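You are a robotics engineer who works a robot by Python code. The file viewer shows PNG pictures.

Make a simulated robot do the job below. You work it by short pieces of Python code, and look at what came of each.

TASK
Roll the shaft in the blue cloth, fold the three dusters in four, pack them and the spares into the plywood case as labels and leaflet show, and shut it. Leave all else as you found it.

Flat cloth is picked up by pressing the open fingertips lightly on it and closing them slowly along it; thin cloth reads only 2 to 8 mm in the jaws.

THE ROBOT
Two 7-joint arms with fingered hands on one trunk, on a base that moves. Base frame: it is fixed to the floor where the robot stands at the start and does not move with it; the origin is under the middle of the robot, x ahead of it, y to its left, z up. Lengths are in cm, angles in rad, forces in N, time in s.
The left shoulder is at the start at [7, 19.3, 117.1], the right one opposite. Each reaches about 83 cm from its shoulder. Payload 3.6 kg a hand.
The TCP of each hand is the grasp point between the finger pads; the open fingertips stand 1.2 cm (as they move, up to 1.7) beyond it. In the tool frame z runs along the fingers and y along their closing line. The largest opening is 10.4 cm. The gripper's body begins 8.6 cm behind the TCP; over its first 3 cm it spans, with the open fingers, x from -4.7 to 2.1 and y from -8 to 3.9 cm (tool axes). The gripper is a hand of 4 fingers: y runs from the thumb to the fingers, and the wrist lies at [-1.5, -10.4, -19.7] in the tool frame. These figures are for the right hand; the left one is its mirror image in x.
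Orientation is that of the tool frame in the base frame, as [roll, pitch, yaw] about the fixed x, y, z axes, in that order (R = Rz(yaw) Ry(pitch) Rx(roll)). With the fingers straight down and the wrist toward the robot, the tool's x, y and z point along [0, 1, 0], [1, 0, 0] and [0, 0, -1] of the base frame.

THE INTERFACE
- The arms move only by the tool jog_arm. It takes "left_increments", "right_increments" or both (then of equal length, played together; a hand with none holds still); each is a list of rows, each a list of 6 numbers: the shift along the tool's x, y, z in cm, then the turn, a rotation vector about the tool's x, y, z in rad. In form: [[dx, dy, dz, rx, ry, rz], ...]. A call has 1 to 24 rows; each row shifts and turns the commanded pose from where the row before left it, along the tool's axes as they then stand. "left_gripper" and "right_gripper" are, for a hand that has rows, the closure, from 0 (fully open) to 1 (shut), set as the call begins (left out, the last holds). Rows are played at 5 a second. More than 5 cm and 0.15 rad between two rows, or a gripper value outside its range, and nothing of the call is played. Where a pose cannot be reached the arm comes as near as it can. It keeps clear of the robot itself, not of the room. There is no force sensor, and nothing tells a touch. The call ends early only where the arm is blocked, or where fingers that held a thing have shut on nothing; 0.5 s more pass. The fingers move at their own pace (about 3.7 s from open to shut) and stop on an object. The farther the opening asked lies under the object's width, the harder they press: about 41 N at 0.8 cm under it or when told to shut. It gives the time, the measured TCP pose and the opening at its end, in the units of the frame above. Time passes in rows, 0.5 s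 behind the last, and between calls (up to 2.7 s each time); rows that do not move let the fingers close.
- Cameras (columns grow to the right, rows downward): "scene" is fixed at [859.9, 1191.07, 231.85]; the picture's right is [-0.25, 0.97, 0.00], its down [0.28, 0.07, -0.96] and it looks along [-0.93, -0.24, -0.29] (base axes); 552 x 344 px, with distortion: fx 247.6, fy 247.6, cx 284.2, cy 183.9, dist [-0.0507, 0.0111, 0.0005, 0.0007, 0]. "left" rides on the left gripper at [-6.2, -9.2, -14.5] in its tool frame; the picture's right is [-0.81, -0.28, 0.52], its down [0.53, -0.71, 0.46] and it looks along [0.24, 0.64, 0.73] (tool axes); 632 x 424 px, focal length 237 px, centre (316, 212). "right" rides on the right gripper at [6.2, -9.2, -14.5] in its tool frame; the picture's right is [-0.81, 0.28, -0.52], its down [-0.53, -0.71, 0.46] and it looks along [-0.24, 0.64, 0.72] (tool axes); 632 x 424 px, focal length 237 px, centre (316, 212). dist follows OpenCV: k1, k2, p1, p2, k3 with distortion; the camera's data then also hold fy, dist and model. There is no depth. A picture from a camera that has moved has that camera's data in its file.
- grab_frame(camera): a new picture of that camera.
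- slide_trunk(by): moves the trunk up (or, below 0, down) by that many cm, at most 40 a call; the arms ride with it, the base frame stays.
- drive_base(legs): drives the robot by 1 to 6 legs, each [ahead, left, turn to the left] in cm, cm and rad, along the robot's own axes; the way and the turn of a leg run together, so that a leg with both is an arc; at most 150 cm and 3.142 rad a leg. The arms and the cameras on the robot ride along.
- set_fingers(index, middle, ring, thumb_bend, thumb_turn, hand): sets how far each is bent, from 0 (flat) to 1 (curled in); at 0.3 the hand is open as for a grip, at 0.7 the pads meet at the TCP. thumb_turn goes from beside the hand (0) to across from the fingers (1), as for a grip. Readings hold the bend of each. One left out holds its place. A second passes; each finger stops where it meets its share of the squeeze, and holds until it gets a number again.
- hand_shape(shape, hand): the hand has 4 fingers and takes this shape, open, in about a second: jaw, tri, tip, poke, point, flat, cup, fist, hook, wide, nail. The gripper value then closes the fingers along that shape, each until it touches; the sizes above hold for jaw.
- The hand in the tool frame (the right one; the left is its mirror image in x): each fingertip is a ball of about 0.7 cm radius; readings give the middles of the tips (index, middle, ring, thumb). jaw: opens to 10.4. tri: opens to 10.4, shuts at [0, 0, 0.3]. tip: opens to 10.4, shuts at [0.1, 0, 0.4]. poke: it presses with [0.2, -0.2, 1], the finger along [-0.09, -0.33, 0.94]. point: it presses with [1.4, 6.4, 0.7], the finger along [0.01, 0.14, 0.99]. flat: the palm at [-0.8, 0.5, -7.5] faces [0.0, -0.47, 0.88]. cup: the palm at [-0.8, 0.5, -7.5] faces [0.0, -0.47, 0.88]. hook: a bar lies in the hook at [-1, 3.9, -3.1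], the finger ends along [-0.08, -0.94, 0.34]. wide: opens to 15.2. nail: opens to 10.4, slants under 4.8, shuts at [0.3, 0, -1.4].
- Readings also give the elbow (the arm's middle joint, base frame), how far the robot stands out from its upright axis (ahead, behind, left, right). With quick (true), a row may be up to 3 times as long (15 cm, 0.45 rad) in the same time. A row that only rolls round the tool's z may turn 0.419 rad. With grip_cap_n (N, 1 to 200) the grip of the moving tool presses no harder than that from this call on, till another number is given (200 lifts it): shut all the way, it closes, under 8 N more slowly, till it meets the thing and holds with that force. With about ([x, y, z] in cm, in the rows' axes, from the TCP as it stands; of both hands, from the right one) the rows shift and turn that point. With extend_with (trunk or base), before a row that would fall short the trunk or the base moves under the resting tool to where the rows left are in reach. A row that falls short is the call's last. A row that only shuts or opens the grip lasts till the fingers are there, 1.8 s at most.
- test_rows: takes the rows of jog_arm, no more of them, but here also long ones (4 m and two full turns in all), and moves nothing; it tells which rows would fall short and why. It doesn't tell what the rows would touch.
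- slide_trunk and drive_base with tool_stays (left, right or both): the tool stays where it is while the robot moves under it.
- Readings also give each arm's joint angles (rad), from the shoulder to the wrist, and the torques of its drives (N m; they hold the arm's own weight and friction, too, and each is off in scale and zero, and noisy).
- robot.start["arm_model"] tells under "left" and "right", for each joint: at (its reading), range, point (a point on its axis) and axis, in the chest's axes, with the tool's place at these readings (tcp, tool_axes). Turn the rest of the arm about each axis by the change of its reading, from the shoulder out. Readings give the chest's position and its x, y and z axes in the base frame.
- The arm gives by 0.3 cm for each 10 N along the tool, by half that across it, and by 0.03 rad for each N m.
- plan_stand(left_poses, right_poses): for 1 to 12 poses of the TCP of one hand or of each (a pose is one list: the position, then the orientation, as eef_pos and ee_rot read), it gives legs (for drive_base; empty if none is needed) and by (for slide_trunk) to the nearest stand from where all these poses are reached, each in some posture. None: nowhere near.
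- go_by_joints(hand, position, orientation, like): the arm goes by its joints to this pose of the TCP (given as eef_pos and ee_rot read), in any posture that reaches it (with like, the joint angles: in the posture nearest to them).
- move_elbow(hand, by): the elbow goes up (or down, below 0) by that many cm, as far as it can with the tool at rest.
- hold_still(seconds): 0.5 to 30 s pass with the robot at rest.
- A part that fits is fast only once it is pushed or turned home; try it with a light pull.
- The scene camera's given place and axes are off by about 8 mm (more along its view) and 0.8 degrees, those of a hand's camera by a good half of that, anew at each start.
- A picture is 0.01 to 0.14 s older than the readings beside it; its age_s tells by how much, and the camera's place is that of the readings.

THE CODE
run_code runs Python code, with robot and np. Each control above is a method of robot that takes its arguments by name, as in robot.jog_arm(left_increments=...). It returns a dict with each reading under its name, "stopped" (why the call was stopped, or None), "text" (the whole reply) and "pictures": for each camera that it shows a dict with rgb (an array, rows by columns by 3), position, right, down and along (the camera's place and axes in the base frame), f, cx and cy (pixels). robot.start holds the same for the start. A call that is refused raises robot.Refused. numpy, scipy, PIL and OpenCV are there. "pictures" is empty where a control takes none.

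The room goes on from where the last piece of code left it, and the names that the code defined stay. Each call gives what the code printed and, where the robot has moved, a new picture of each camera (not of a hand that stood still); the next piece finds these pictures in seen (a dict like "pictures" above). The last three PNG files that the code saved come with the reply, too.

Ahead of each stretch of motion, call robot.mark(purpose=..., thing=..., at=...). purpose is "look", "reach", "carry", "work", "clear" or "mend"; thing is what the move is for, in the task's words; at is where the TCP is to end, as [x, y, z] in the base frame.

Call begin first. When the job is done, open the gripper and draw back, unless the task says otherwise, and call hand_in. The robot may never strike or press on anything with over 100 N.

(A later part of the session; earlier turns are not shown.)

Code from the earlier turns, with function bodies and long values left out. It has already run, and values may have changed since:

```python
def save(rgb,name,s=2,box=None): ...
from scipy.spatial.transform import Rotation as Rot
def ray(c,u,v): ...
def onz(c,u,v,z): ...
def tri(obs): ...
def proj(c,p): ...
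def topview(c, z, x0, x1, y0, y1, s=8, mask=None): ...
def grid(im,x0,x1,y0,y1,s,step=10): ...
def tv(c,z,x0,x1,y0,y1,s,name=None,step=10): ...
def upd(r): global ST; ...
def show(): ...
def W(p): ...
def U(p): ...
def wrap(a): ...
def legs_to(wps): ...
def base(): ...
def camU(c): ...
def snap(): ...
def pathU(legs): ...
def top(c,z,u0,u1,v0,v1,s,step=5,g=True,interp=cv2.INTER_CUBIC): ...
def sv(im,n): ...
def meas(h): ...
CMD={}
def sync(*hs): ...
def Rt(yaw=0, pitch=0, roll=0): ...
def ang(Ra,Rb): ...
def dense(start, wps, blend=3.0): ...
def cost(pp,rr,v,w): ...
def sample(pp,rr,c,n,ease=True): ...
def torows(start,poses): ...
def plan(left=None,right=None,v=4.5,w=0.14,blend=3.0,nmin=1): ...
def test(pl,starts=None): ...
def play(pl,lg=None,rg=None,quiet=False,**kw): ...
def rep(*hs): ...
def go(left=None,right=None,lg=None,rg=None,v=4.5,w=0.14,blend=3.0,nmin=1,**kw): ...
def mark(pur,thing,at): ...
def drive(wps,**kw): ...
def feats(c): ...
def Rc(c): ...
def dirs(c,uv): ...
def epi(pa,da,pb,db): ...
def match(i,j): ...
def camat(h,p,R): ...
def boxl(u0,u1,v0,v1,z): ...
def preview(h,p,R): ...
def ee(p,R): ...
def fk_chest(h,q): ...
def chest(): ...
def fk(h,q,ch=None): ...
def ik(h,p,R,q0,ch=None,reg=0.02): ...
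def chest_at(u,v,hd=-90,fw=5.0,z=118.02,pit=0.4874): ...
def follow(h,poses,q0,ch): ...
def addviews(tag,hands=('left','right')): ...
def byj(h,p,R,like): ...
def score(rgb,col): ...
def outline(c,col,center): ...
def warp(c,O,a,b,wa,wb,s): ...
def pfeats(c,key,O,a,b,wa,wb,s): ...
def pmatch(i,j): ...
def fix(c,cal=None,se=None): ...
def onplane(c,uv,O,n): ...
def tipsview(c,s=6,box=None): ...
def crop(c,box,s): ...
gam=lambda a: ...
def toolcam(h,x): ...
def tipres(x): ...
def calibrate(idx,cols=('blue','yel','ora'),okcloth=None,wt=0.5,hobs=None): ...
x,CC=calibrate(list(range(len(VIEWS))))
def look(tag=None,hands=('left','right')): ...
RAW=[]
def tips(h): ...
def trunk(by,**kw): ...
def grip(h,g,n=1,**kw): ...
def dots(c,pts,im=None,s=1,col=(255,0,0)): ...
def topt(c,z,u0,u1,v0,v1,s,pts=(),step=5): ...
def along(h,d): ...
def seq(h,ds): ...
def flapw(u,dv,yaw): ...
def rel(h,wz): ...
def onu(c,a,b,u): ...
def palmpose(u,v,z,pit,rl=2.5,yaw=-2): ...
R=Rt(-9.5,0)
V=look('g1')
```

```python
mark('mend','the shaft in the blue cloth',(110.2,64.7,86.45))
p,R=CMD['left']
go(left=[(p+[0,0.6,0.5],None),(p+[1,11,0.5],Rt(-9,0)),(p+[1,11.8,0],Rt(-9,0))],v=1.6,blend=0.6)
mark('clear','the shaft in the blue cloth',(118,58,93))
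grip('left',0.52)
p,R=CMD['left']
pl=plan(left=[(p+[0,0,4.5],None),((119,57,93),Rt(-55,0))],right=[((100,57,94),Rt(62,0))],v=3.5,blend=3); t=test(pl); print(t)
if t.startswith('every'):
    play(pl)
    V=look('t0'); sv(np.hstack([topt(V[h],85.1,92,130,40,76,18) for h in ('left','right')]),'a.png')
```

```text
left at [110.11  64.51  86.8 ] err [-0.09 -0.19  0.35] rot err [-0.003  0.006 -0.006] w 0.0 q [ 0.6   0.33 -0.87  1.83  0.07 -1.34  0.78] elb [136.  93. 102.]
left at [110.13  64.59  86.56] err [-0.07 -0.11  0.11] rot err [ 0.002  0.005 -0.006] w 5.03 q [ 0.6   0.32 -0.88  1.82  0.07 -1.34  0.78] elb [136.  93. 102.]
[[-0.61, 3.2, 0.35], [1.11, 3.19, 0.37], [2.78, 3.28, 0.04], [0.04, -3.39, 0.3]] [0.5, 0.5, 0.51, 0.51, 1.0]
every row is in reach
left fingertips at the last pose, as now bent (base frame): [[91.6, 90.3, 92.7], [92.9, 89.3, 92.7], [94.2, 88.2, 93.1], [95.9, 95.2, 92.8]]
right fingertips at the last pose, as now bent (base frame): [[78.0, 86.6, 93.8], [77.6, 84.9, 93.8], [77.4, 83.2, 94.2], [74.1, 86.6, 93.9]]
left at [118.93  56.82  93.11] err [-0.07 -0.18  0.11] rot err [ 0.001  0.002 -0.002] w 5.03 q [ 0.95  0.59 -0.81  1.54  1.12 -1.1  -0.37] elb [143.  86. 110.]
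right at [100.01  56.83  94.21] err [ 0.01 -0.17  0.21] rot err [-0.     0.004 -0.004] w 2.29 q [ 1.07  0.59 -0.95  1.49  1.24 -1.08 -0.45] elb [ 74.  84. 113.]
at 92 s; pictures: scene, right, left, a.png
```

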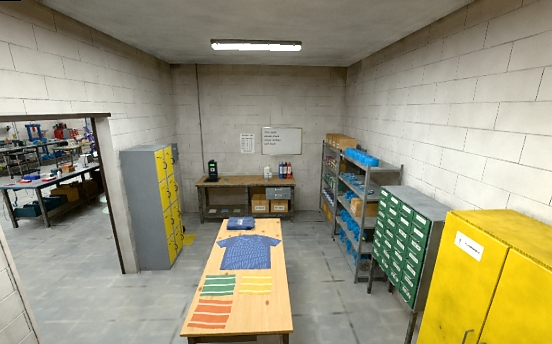

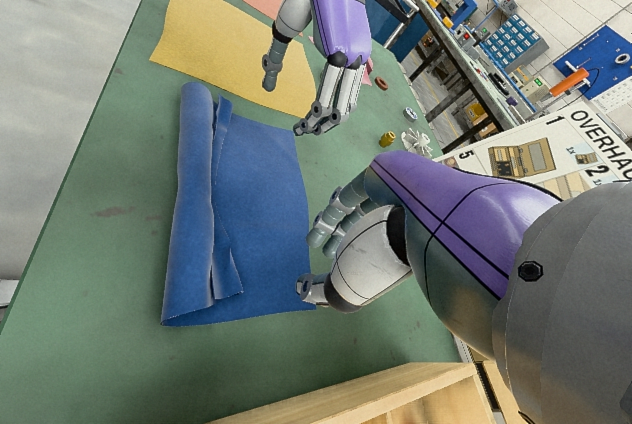

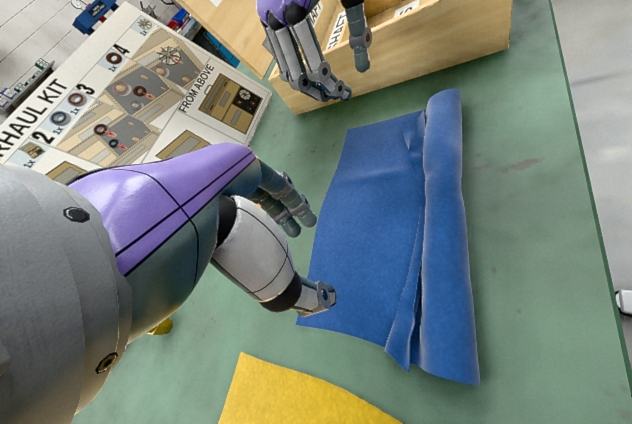

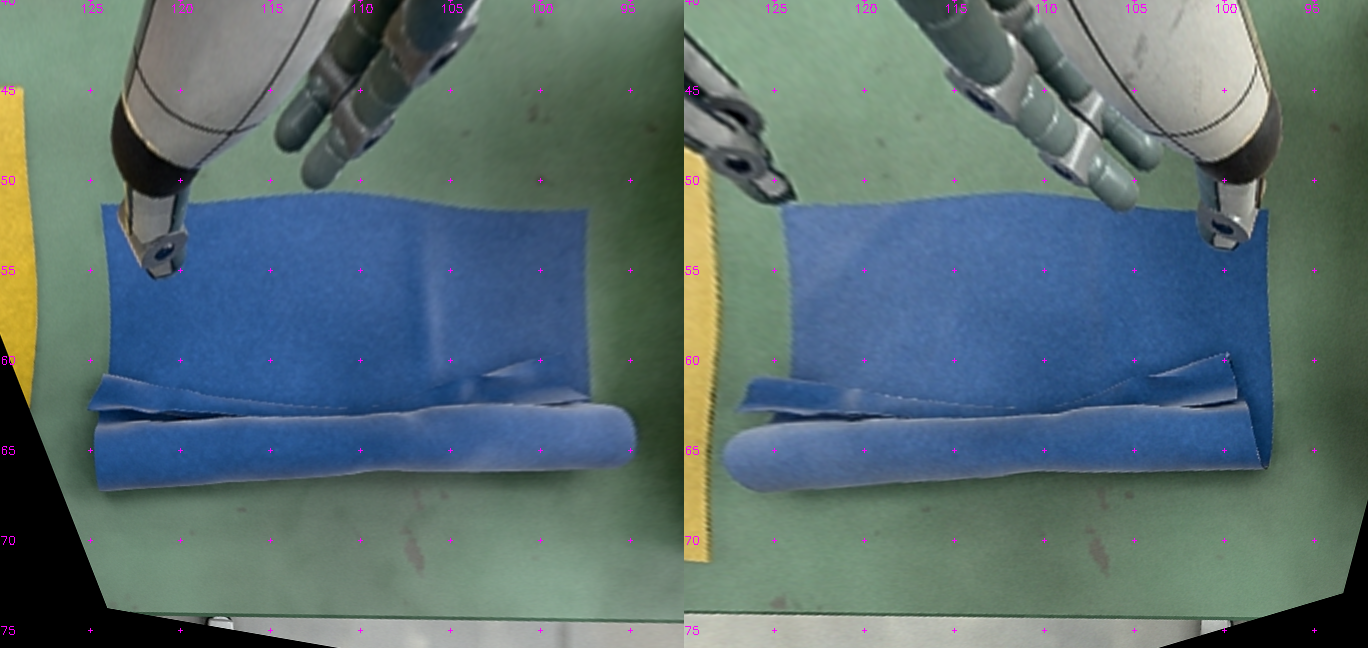

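```python
def raw(tag,h): return [fix(c) for c in RAW if c['tag']==tag and c['hand']==h][-1]
cA=CC[7]; cB=CC[10]; cC=raw('V7','right'); cD=CC[9]; cE=CC[6]
sv(np.hstack([crop(cA,(210,180,440,424),4),crop(cD,(280,230,490,424),4*244/194)[:976]]) if False else crop(cA,(210,180,440,424),5),'a.png')
sv(crop(cB,(130,140,500,424),4),'b.png'); sv(crop(cE,(440,0,632,180),6),'c.png')
```

```text
at 92 s; pictures: a.png, b.png, c.png
```

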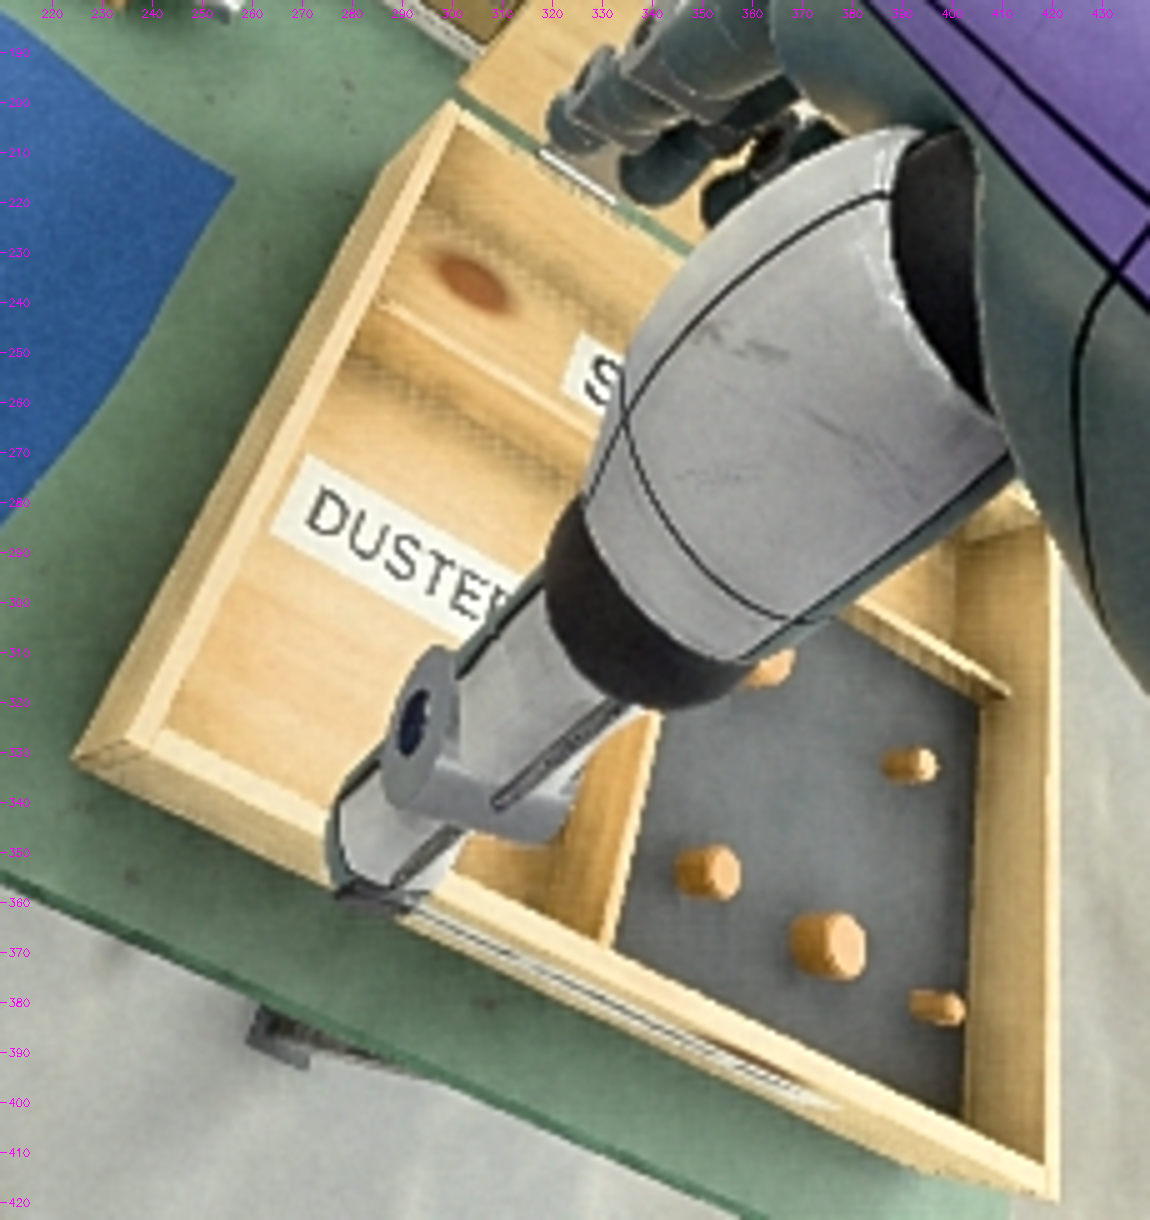

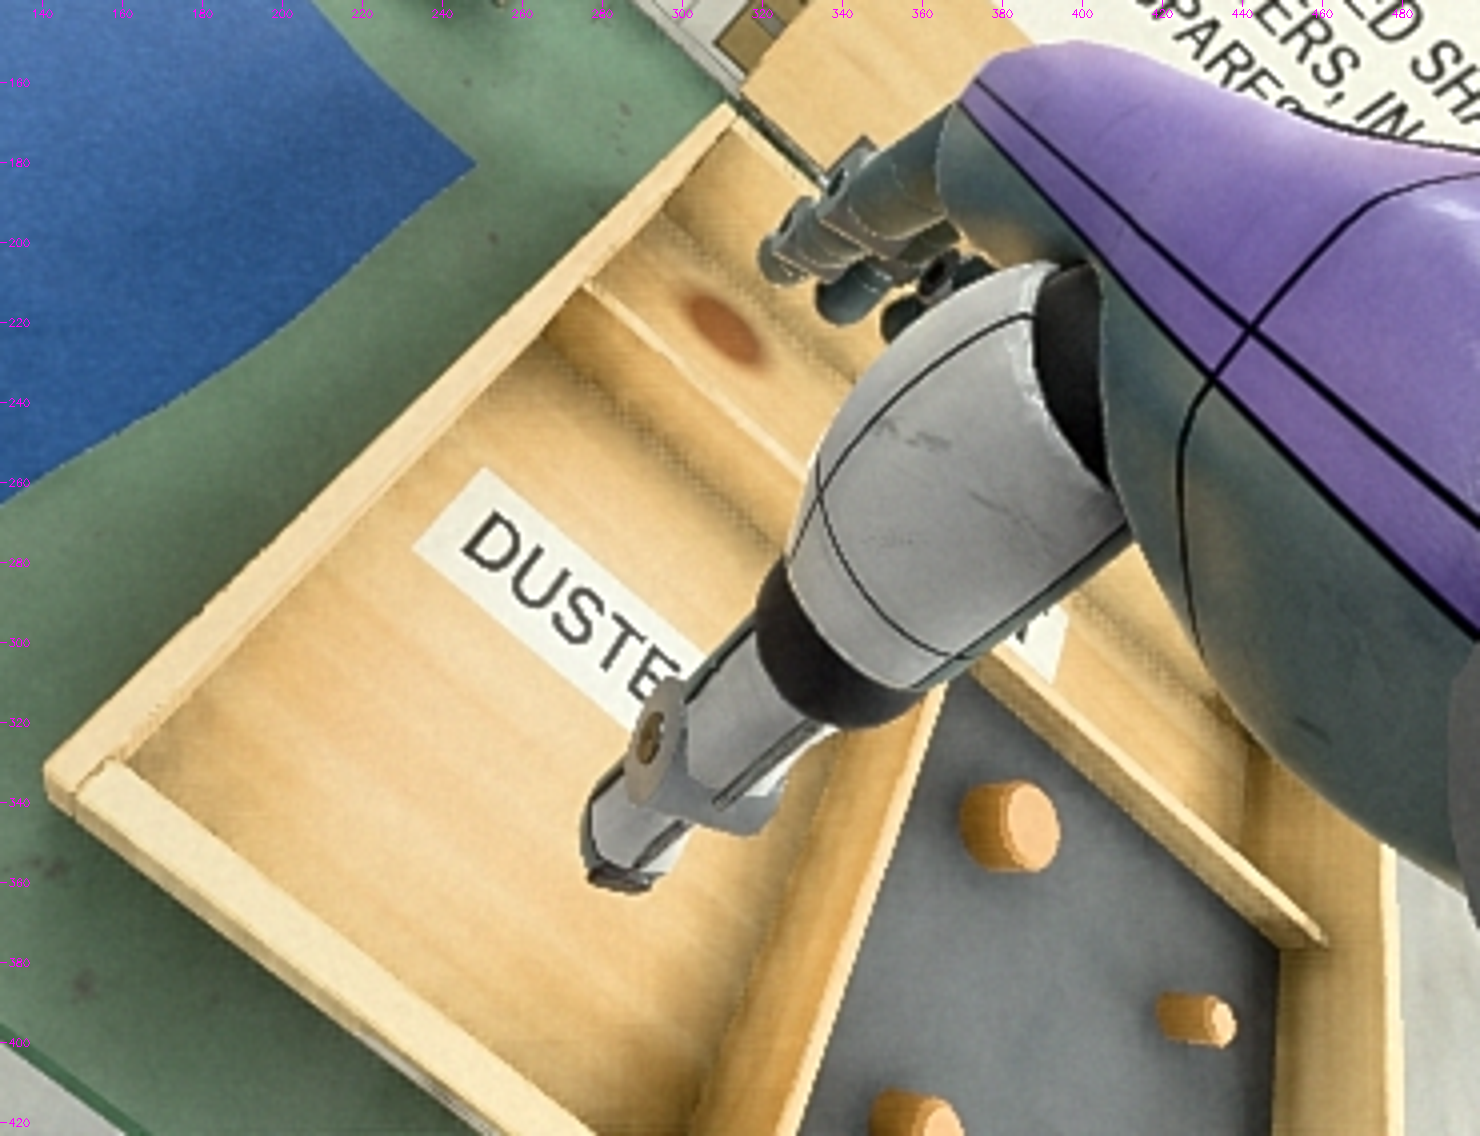

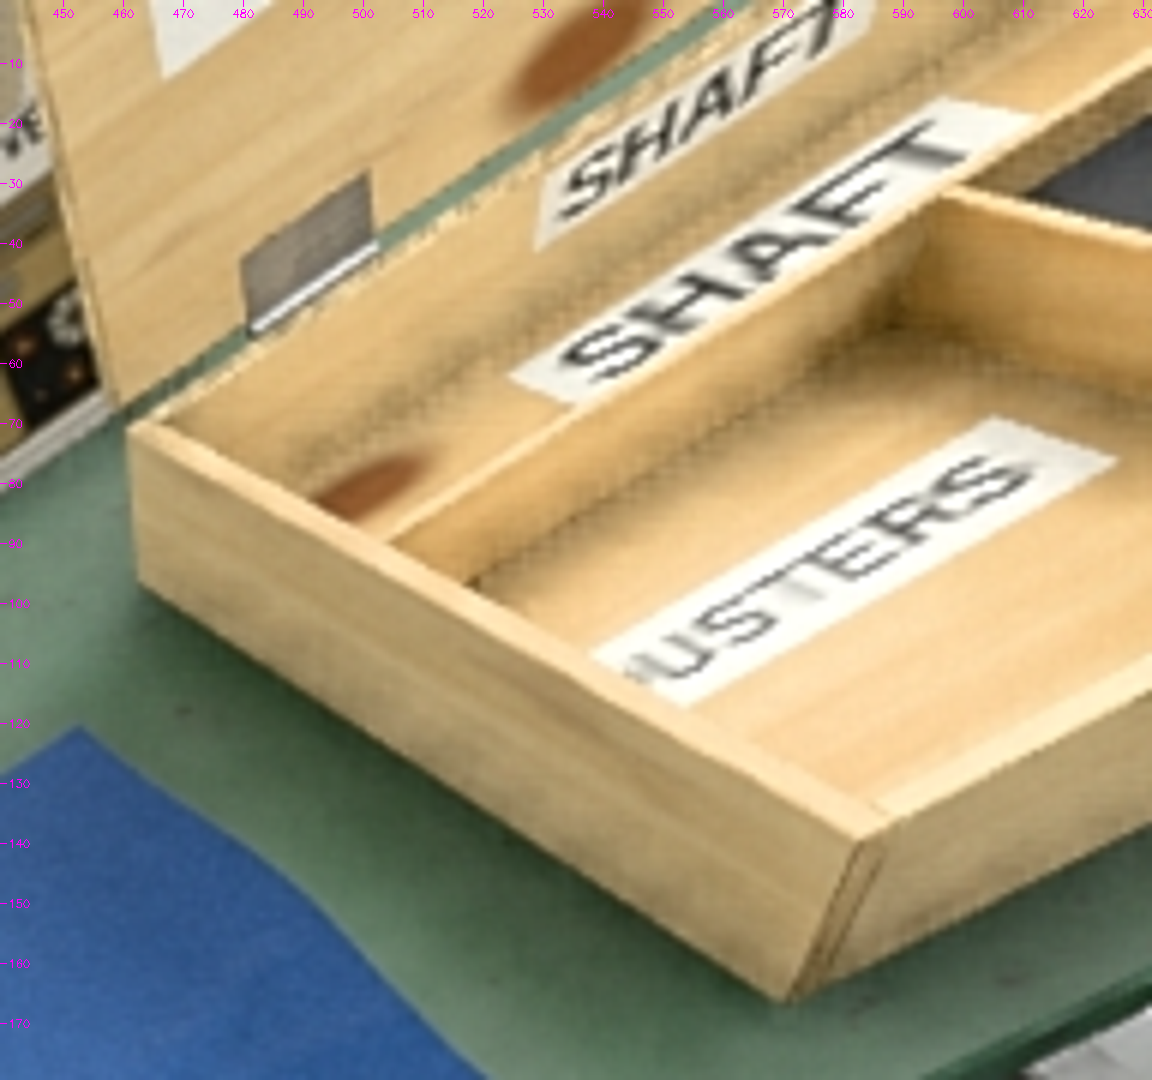

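```python
print('FLtop',tri([(cE,583,139.5),(cA,234,327),(cB,141,331)]))
print('BLtop',tri([(cE,461,70.5),(cA,299.5,199),(cB,311,165)]))
print('FLbot',tri([(cE,570,166.5),(cA,223.5,331)]))
print('label',tri([(cA,271,270.5),(cB,250.5,256.5)]),tri([(cA,263.5,286),(cB,232.5,276)]))
print('div right end',tri([(cA,411,318),(cB,461,374.5)]))
print('floor corner',tri([(cA,405,320),(cB,449,376.5)]))
for z in (92.0,): print('FR',onz(cA,421,419.5,z),onz(cA,418,413,z),'inFL',onz(cB,157,328,z),'inBL',onz(cB,312,171.5,z))
print('div',onz(cE,596,31,90.5),onz(cB,276,210,90.5),onz(cA,287,240,90.5),onz(cB,363,315,90.5),onz(cB,328,423,90.5))
print('RL',tri([(cA,364,312.5),(cB,387,346)]),'RR',tri([(cA,394.5,332.5),(cB,434,394.5)]))
sv(np.vstack([top(cA,92,42,95,33,75,22),top(cD,92,42,95,33,75,22)]),'a.png')
```

```text
FLtop (array([90.63, 70.53, 92.6 ]), [0.06, 0.09, 0.05])
BLtop (array([90.22, 38.84, 92.86]), [0.06, 0.08, 0.03])
FLbot (array([90.76, 70.54, 85.19]), [0.03, 0.03])
label (array([87.54, 55.77, 85.8 ]), [0.01, 0.01]) (array([87.66, 59.79, 86.08]), [0.04, 0.04])
div right end (array([49.27, 50.93, 91.62]), [0.03, 0.03])
floor corner (array([48.48, 50.83, 88.89]), [0.03, 0.03])
FR [46.16919835 71.05903125 92.        ] [47.05936247 70.2121597  92.        ] inFL [89.8238115  69.64803341 92.        ] inBL [89.31277916 38.94567694 92.        ]
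div [69.27324827 49.93122183 90.5       ] [89.34565103 49.62285366 90.5       ] [88.22598928 49.51550915 90.5       ] [69.24674593 53.70866523 90.5       ] [69.13128824 67.14428769 90.5       ]
RL (array([66.91, 57.54, 94.52]), [0.27, 0.27]) RR (array([53.62, 56.25, 90.56]), [0.05, 0.05])
at 92 s; pictures: a.png
```

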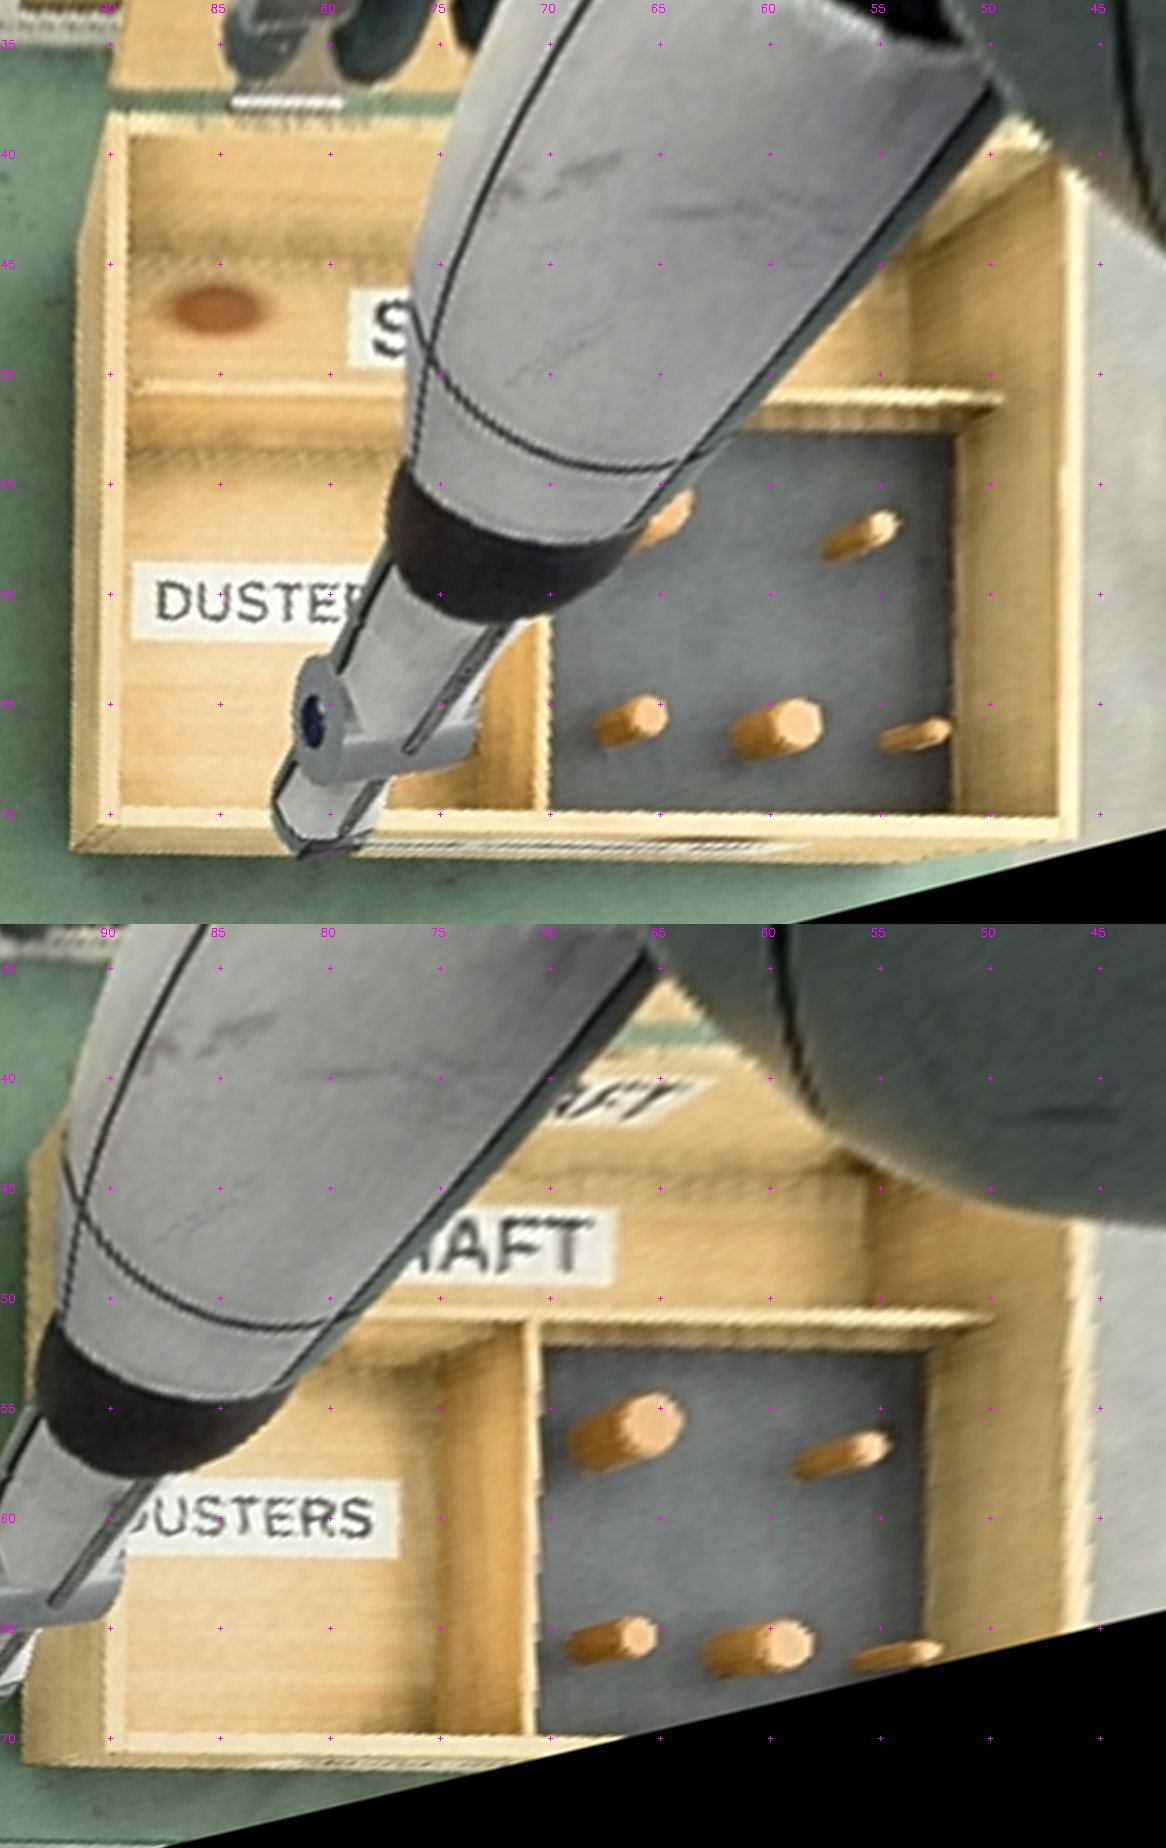

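```python
mark('reach','the blue cloth',(120.9,52.7,85.85))
RL_,RR_=Rt(-82,0),Rt(82,0)
pl=plan(left=[((120.9,52.7,89),RL_),((120.9,52.7,85.85),RL_)],right=[((100.8,53.0,89),RR_),((100.8,53.0,85.85),RR_)],v=1.6,blend=1.5); t=test(pl); print(t)
if t.startswith('every'):
    play(pl,lg=0.72,rg=0.72)
    T=np.vstack([tips('left'),tips('right')]); print(T.round(2))
    V=look('t1'); sv(np.hstack([topt(V[h],85.1,92,130,40,76,18,T) for h in ('left','right')]),'a.png')
```

```text
every row is in reach
left fingertips at the last pose, as now bent (base frame): [[94.0, 88.1, 85.6], [94.8, 86.6, 85.6], [95.4, 85.1, 86.0], [100.1, 90.5, 85.7]]
right fingertips at the last pose, as now bent (base frame): [[79.8, 83.7, 85.6], [80.0, 82.0, 85.6], [80.4, 80.4, 86.0], [76.2, 82.4, 85.7]]
left at [120.83  52.6   86.2 ] err [-0.07 -0.1   0.35] rot err [-0.002  0.001 -0.   ] w 2.91 q [ 1.14  0.31 -0.81  0.7   1.45 -1.22 -1.39] elb [135.  80. 113.]
right at [100.8   52.85  86.22] err [-0.   -0.15  0.37] rot err [-0.005  0.    -0.005] w 2.86 q [ 1.16  0.27 -0.94  0.74  1.49 -1.14 -1.28] elb [ 83.  80. 113.]
[[118.65  52.91  85.8 ]
 [118.87  51.23  85.83]
 [119.    49.57  86.28]
 [123.13  52.77  85.91]
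 [103.    53.2   85.79]
 [102.74  51.38  85.8 ]
 [102.54  49.79  86.09]
 [ 98.53  53.2   85.94]]
at 94 s; pictures: scene, right, left, a.png
```

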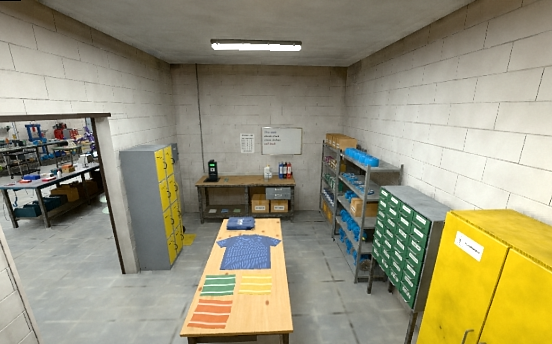

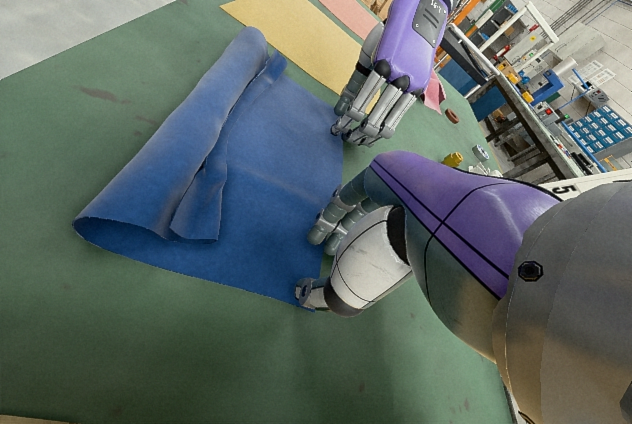

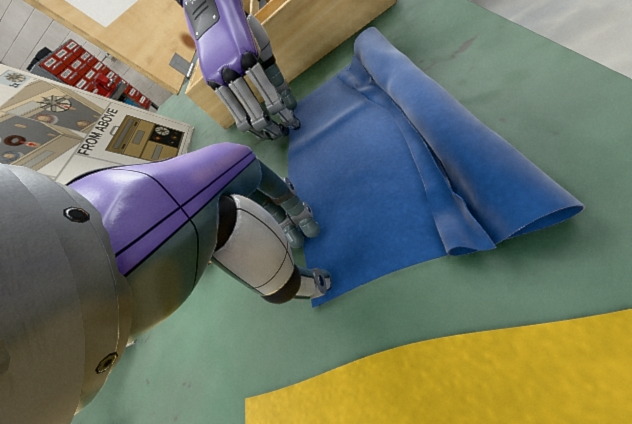

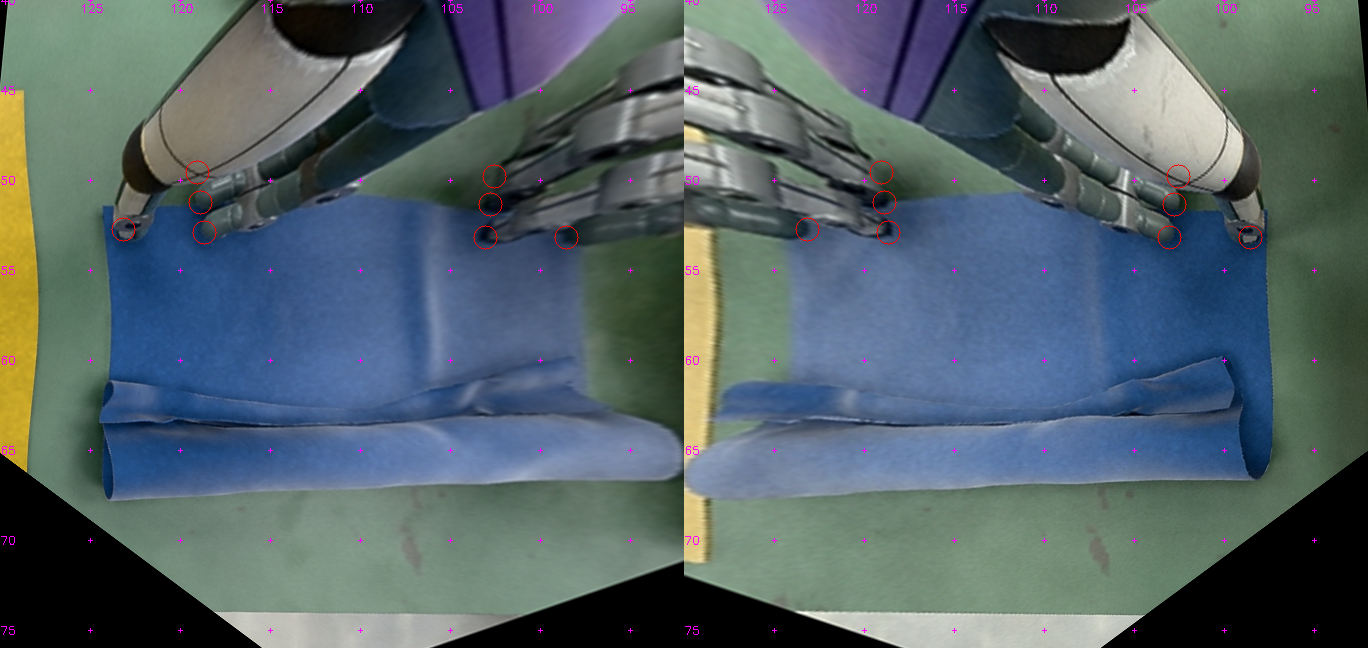

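```python
mark('work','the blue cloth',(119.5,63,96))
ds=[(0,0.2*k,0.05) for k in (0.5,1.5,2.7,3.9,5.1,6.3,6.5,6.5)]
play({'left':seq('left',ds),'right':seq('right',ds)},lg=1,rg=1,grip_cap_n=25)
def Rx(d): return Rot.from_euler('x',d,degrees=True).as_matrix()
print((Rx(-30)@RL_)[:,2])
uL,uR=119.2,102.5
def arc(u,dv,R,pts): return [((u,v+dv,z),Rx(-a)@R) for v,z,a in pts]
pts=[(53.4,88.5,0),(56.6,93.2,8),(60.5,95.6,16),(64.2,96.2,24)]
pl=plan(left=arc(uL,0.3,RL_,pts),right=arc(uR,-0.2,RR_,pts),v=1.3,blend=2); t=test(pl); print(t)
if t.startswith('every'): play(pl)
```

```text
left at [119.51  52.36  86.25] err [-0.11 -0.16  0.45] rot err [-0.004  0.001 -0.   ] w 0.0 q [ 1.15  0.29 -0.82  0.69  1.44 -1.21 -1.38] elb [134.  80. 113.]
right at [102.05  52.6   86.25] err [-0.03 -0.22  0.45] rot err [-0.007  0.001 -0.005] w 0.0 q [ 1.17  0.24 -0.94  0.72  1.48 -1.13 -1.28] elb [ 84.  80. 113.]
[ 0.        -0.5       -0.8660254]
every row is in reach
left fingertips at the last pose, as now bent (base frame): [[91.1, 99.9, 95.6], [91.8, 98.8, 96.1], [92.8, 97.5, 97.4], [92.3, 99.9, 95.8]]
right fingertips at the last pose, as now bent (base frame): [[76.5, 94.3, 95.6], [76.4, 92.8, 96.3], [76.6, 91.2, 97.4], [75.5, 93.5, 96.0]]
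left at [119.08  64.39  96.3 ] err [-0.12 -0.11  0.1 ] rot err [-0.002  0.004 -0.002] w 0.0 q [ 0.73  0.85 -0.77  2.03  1.08 -0.94 -0.74] elb [150.  93. 111.]
right at [102.56  63.91  96.42] err [ 0.06 -0.09  0.22] rot err [-0.005  0.005  0.   ] w 0.0 q [ 0.9   0.77 -0.98  2.01  0.96 -0.92 -0.57] elb [ 69.  90. 112.]
at 100 s; pictures: scene, right, left
```

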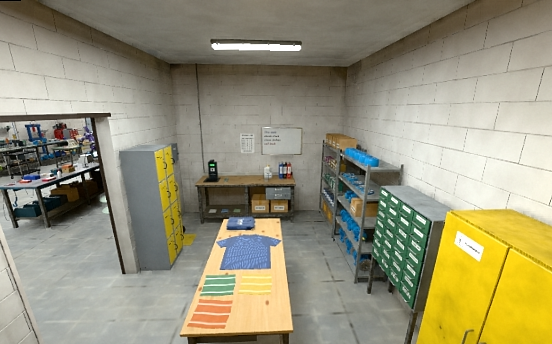

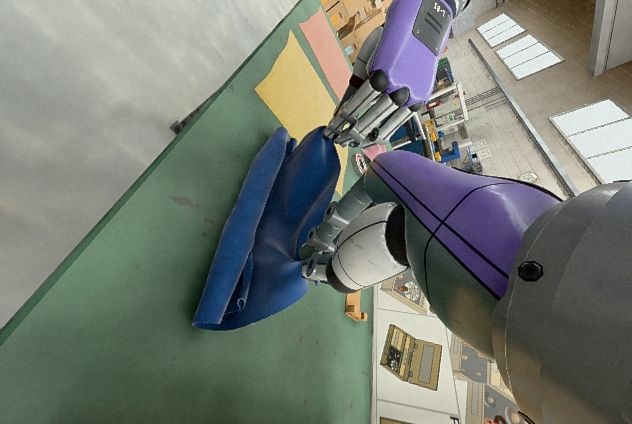

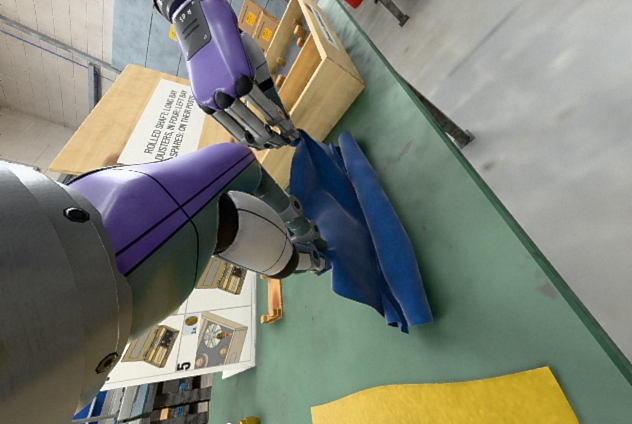

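```python
V=look('t2'); sv(np.hstack([crop(V['right'],(170,100,380,350),4),crop(V['left'],(260,100,470,350),4)]),'a.png')
print(tri([(V['left'],432,322),(V['right'],283,127)]),tri([(V['left'],347,131),(V['right'],192,323)]))
```

```text
(array([124.58,  66.06,  87.46]), [0.45, 0.45]) (array([97.65, 65.71, 86.81]), [0.08, 0.08])
at 100 s; pictures: a.png
```

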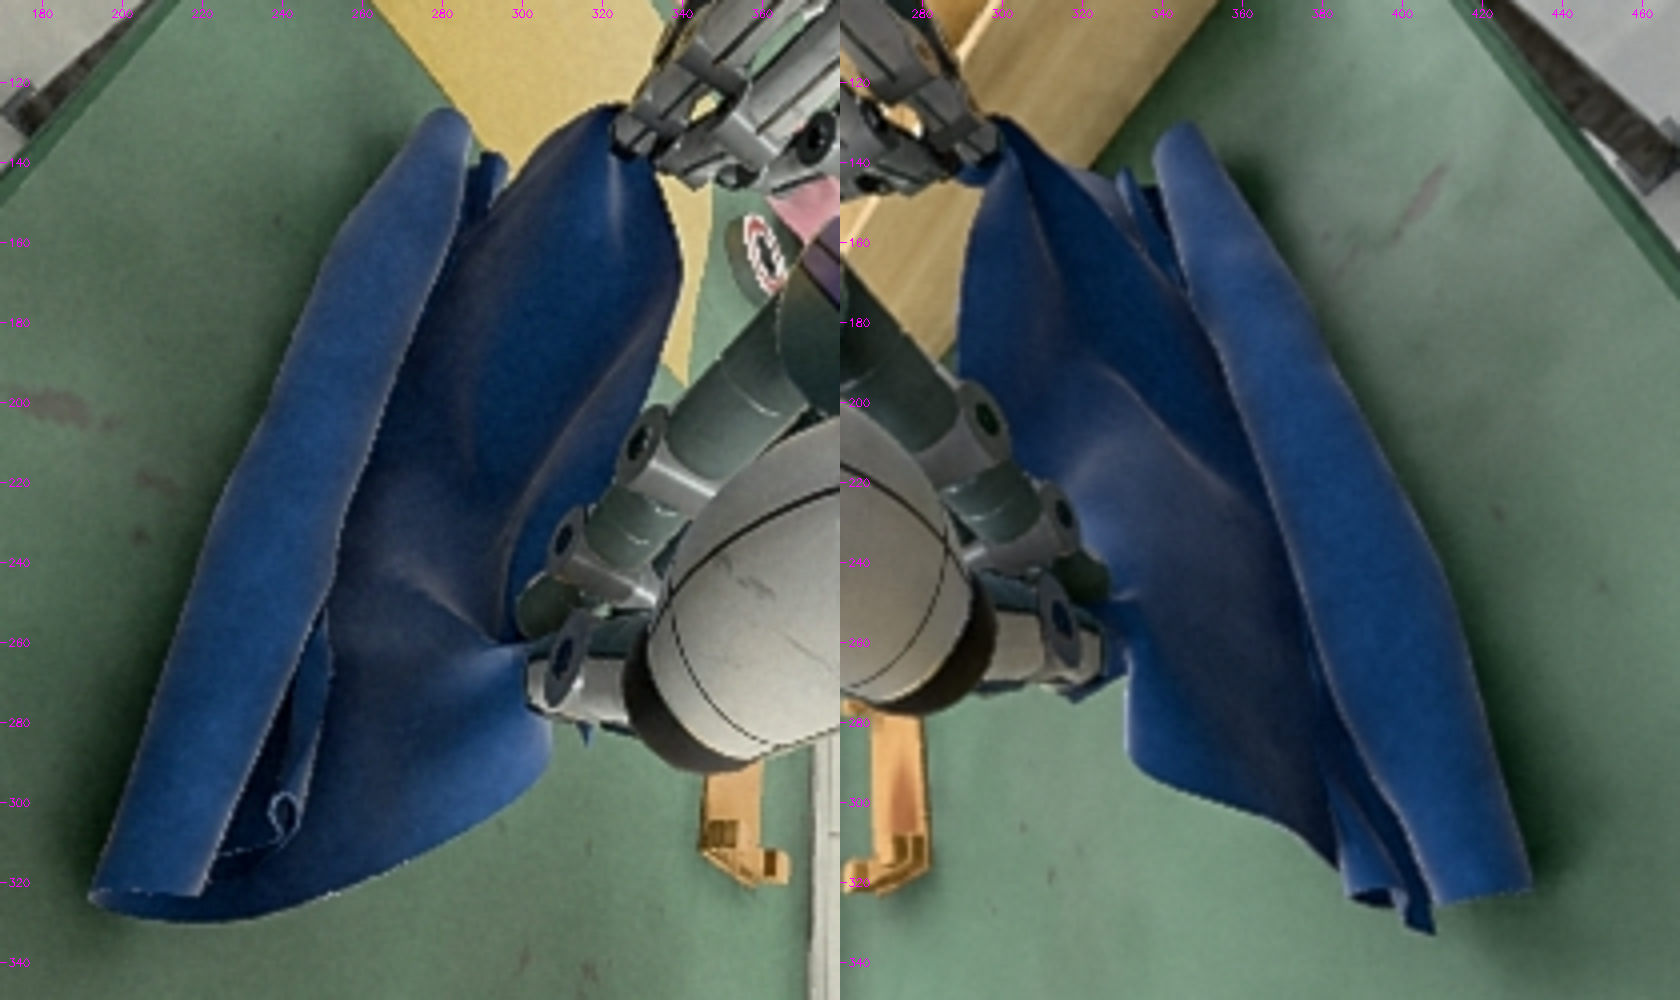

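```python
uL,uR=120.0,101.8
mark('work','the blue cloth',(120,71.7,87.3))
pts=[(68.2,95.0,32),(71.0,92.3,42),(72.2,89.3,50),(71.8,87.0,55)]
pl=plan(left=arc(uL,0.3,RL_,pts),right=arc(uR,-0.2,RR_,pts),v=1.1,blend=2); t=test(pl); print(t)
if t.startswith('every'): 
    play(pl)
    V=look('t3'); sv(np.hstack([crop(V['right'],(170,100,400,380),3.5),crop(V['left'],(240,100,470,380),3.5)]),'a.png')
```

```text
every row is in reach
left fingertips at the last pose, as now bent (base frame): [[89.5, 106.9, 86.2], [90.1, 106.4, 87.4], [90.8, 105.8, 89.2], [90.7, 107.1, 86.7]]
right fingertips at the last pose, as now bent (base frame): [[73.5, 100.8, 86.3], [73.2, 99.8, 87.6], [73.1, 99.0, 89.3], [72.4, 100.4, 86.8]]
left at [119.92  72.02  87.08] err [-0.08 -0.08  0.08] rot err [-0.005  0.    -0.003] w 0.0 q [-0.02  0.8  -0.6   2.07  0.14 -0.21 -0.72] elb [149. 109. 106.]
right at [101.8   71.45  87.14] err [-0.   -0.15  0.14] rot err [-0.007  0.001  0.003] w 0.0 q [ 0.13  0.74 -0.8   2.06 -0.18 -0.33 -0.42] elb [ 70. 106. 105.]
at 103 s; pictures: scene, right, left, a.png
```

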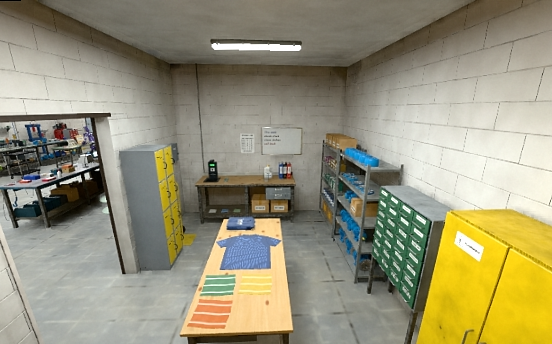

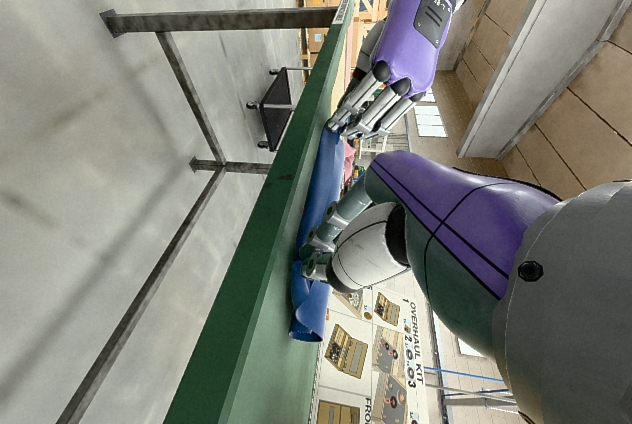

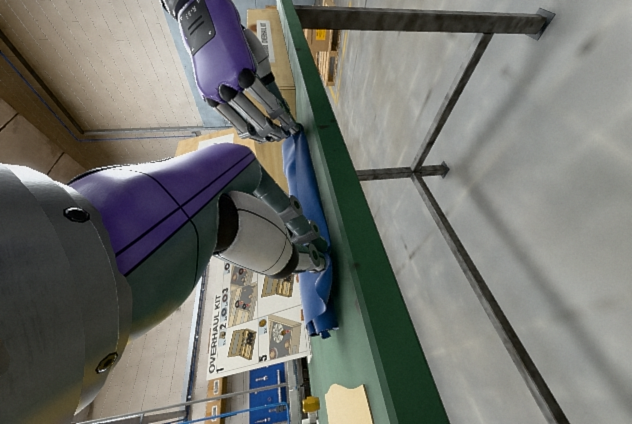

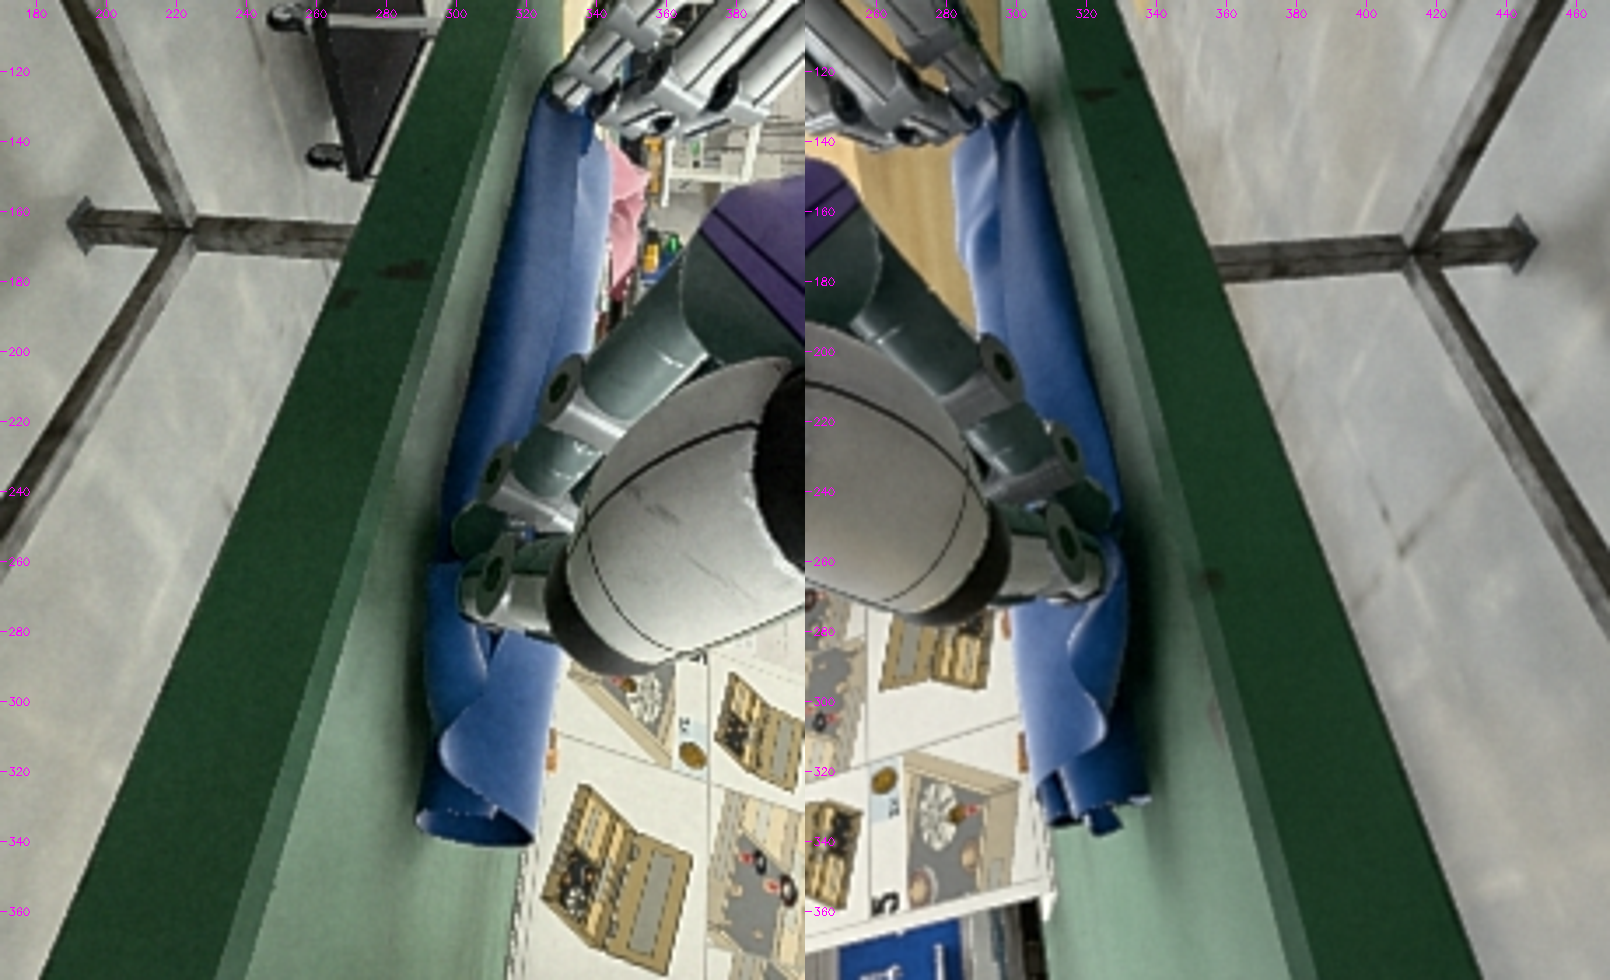

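```python
mark('clear','the blue cloth',(121,68,95))
play({h:seq(h,[(0,0,0),(0,0,-0.1),(0,0,-0.2),(0,0,-0.4)]) for h in ('left','right')},lg=0.75,rg=0.75,quiet=True)
pl=plan(left=[(along('left',(0,0,-3)),None),((121,70,94),Rx(-20)@Rt(-60,0)),((122,67,96),Rt(-35,0))],right=[(along('right',(0,0,-3)),None),((101,70,94),Rx(-20)@Rt(60,0)),((99,66,97),Rt(35,0))],v=3,blend=3); t=test(pl); print(t)
if t.startswith('every'): 
    play(pl)
    V=look('t4'); sv(np.hstack([topt(V[h],86,92,130,50,80,20) for h in ('left','right')]),'a.png')
    sv(np.vstack([crop(V['right'],(40,80,360,380),3),crop(V['left'],(280,80,600,380),3)]),'b.png')
```

```text
every row is in reach
left fingertips at the last pose, as now bent (base frame): [[92.4, 101.2, 95.7], [94.0, 100.7, 95.7], [95.6, 100.2, 96.1], [94.1, 105.0, 95.8]]
right fingertips at the last pose, as now bent (base frame): [[74.1, 93.8, 96.7], [73.2, 92.4, 96.8], [72.1, 91.2, 97.2], [70.4, 95.8, 96.8]]
left at [121.93  66.91  96.09] err [-0.07 -0.09  0.09] rot err [-0.     0.003 -0.004] w 2.67 q [ 0.51  0.66 -0.44  2.14  0.73 -1.36  0.12] elb [146.  96. 106.]
right at [99.04 65.89 97.16] err [ 0.04 -0.11  0.16] rot err [-0.001  0.001 -0.007] w 2.71 q [ 0.66  0.62 -0.62  2.11  0.68 -1.38  0.26] elb [ 72.  92. 107.]
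at 108 s; pictures: scene, right, left, a.png, b.png
```

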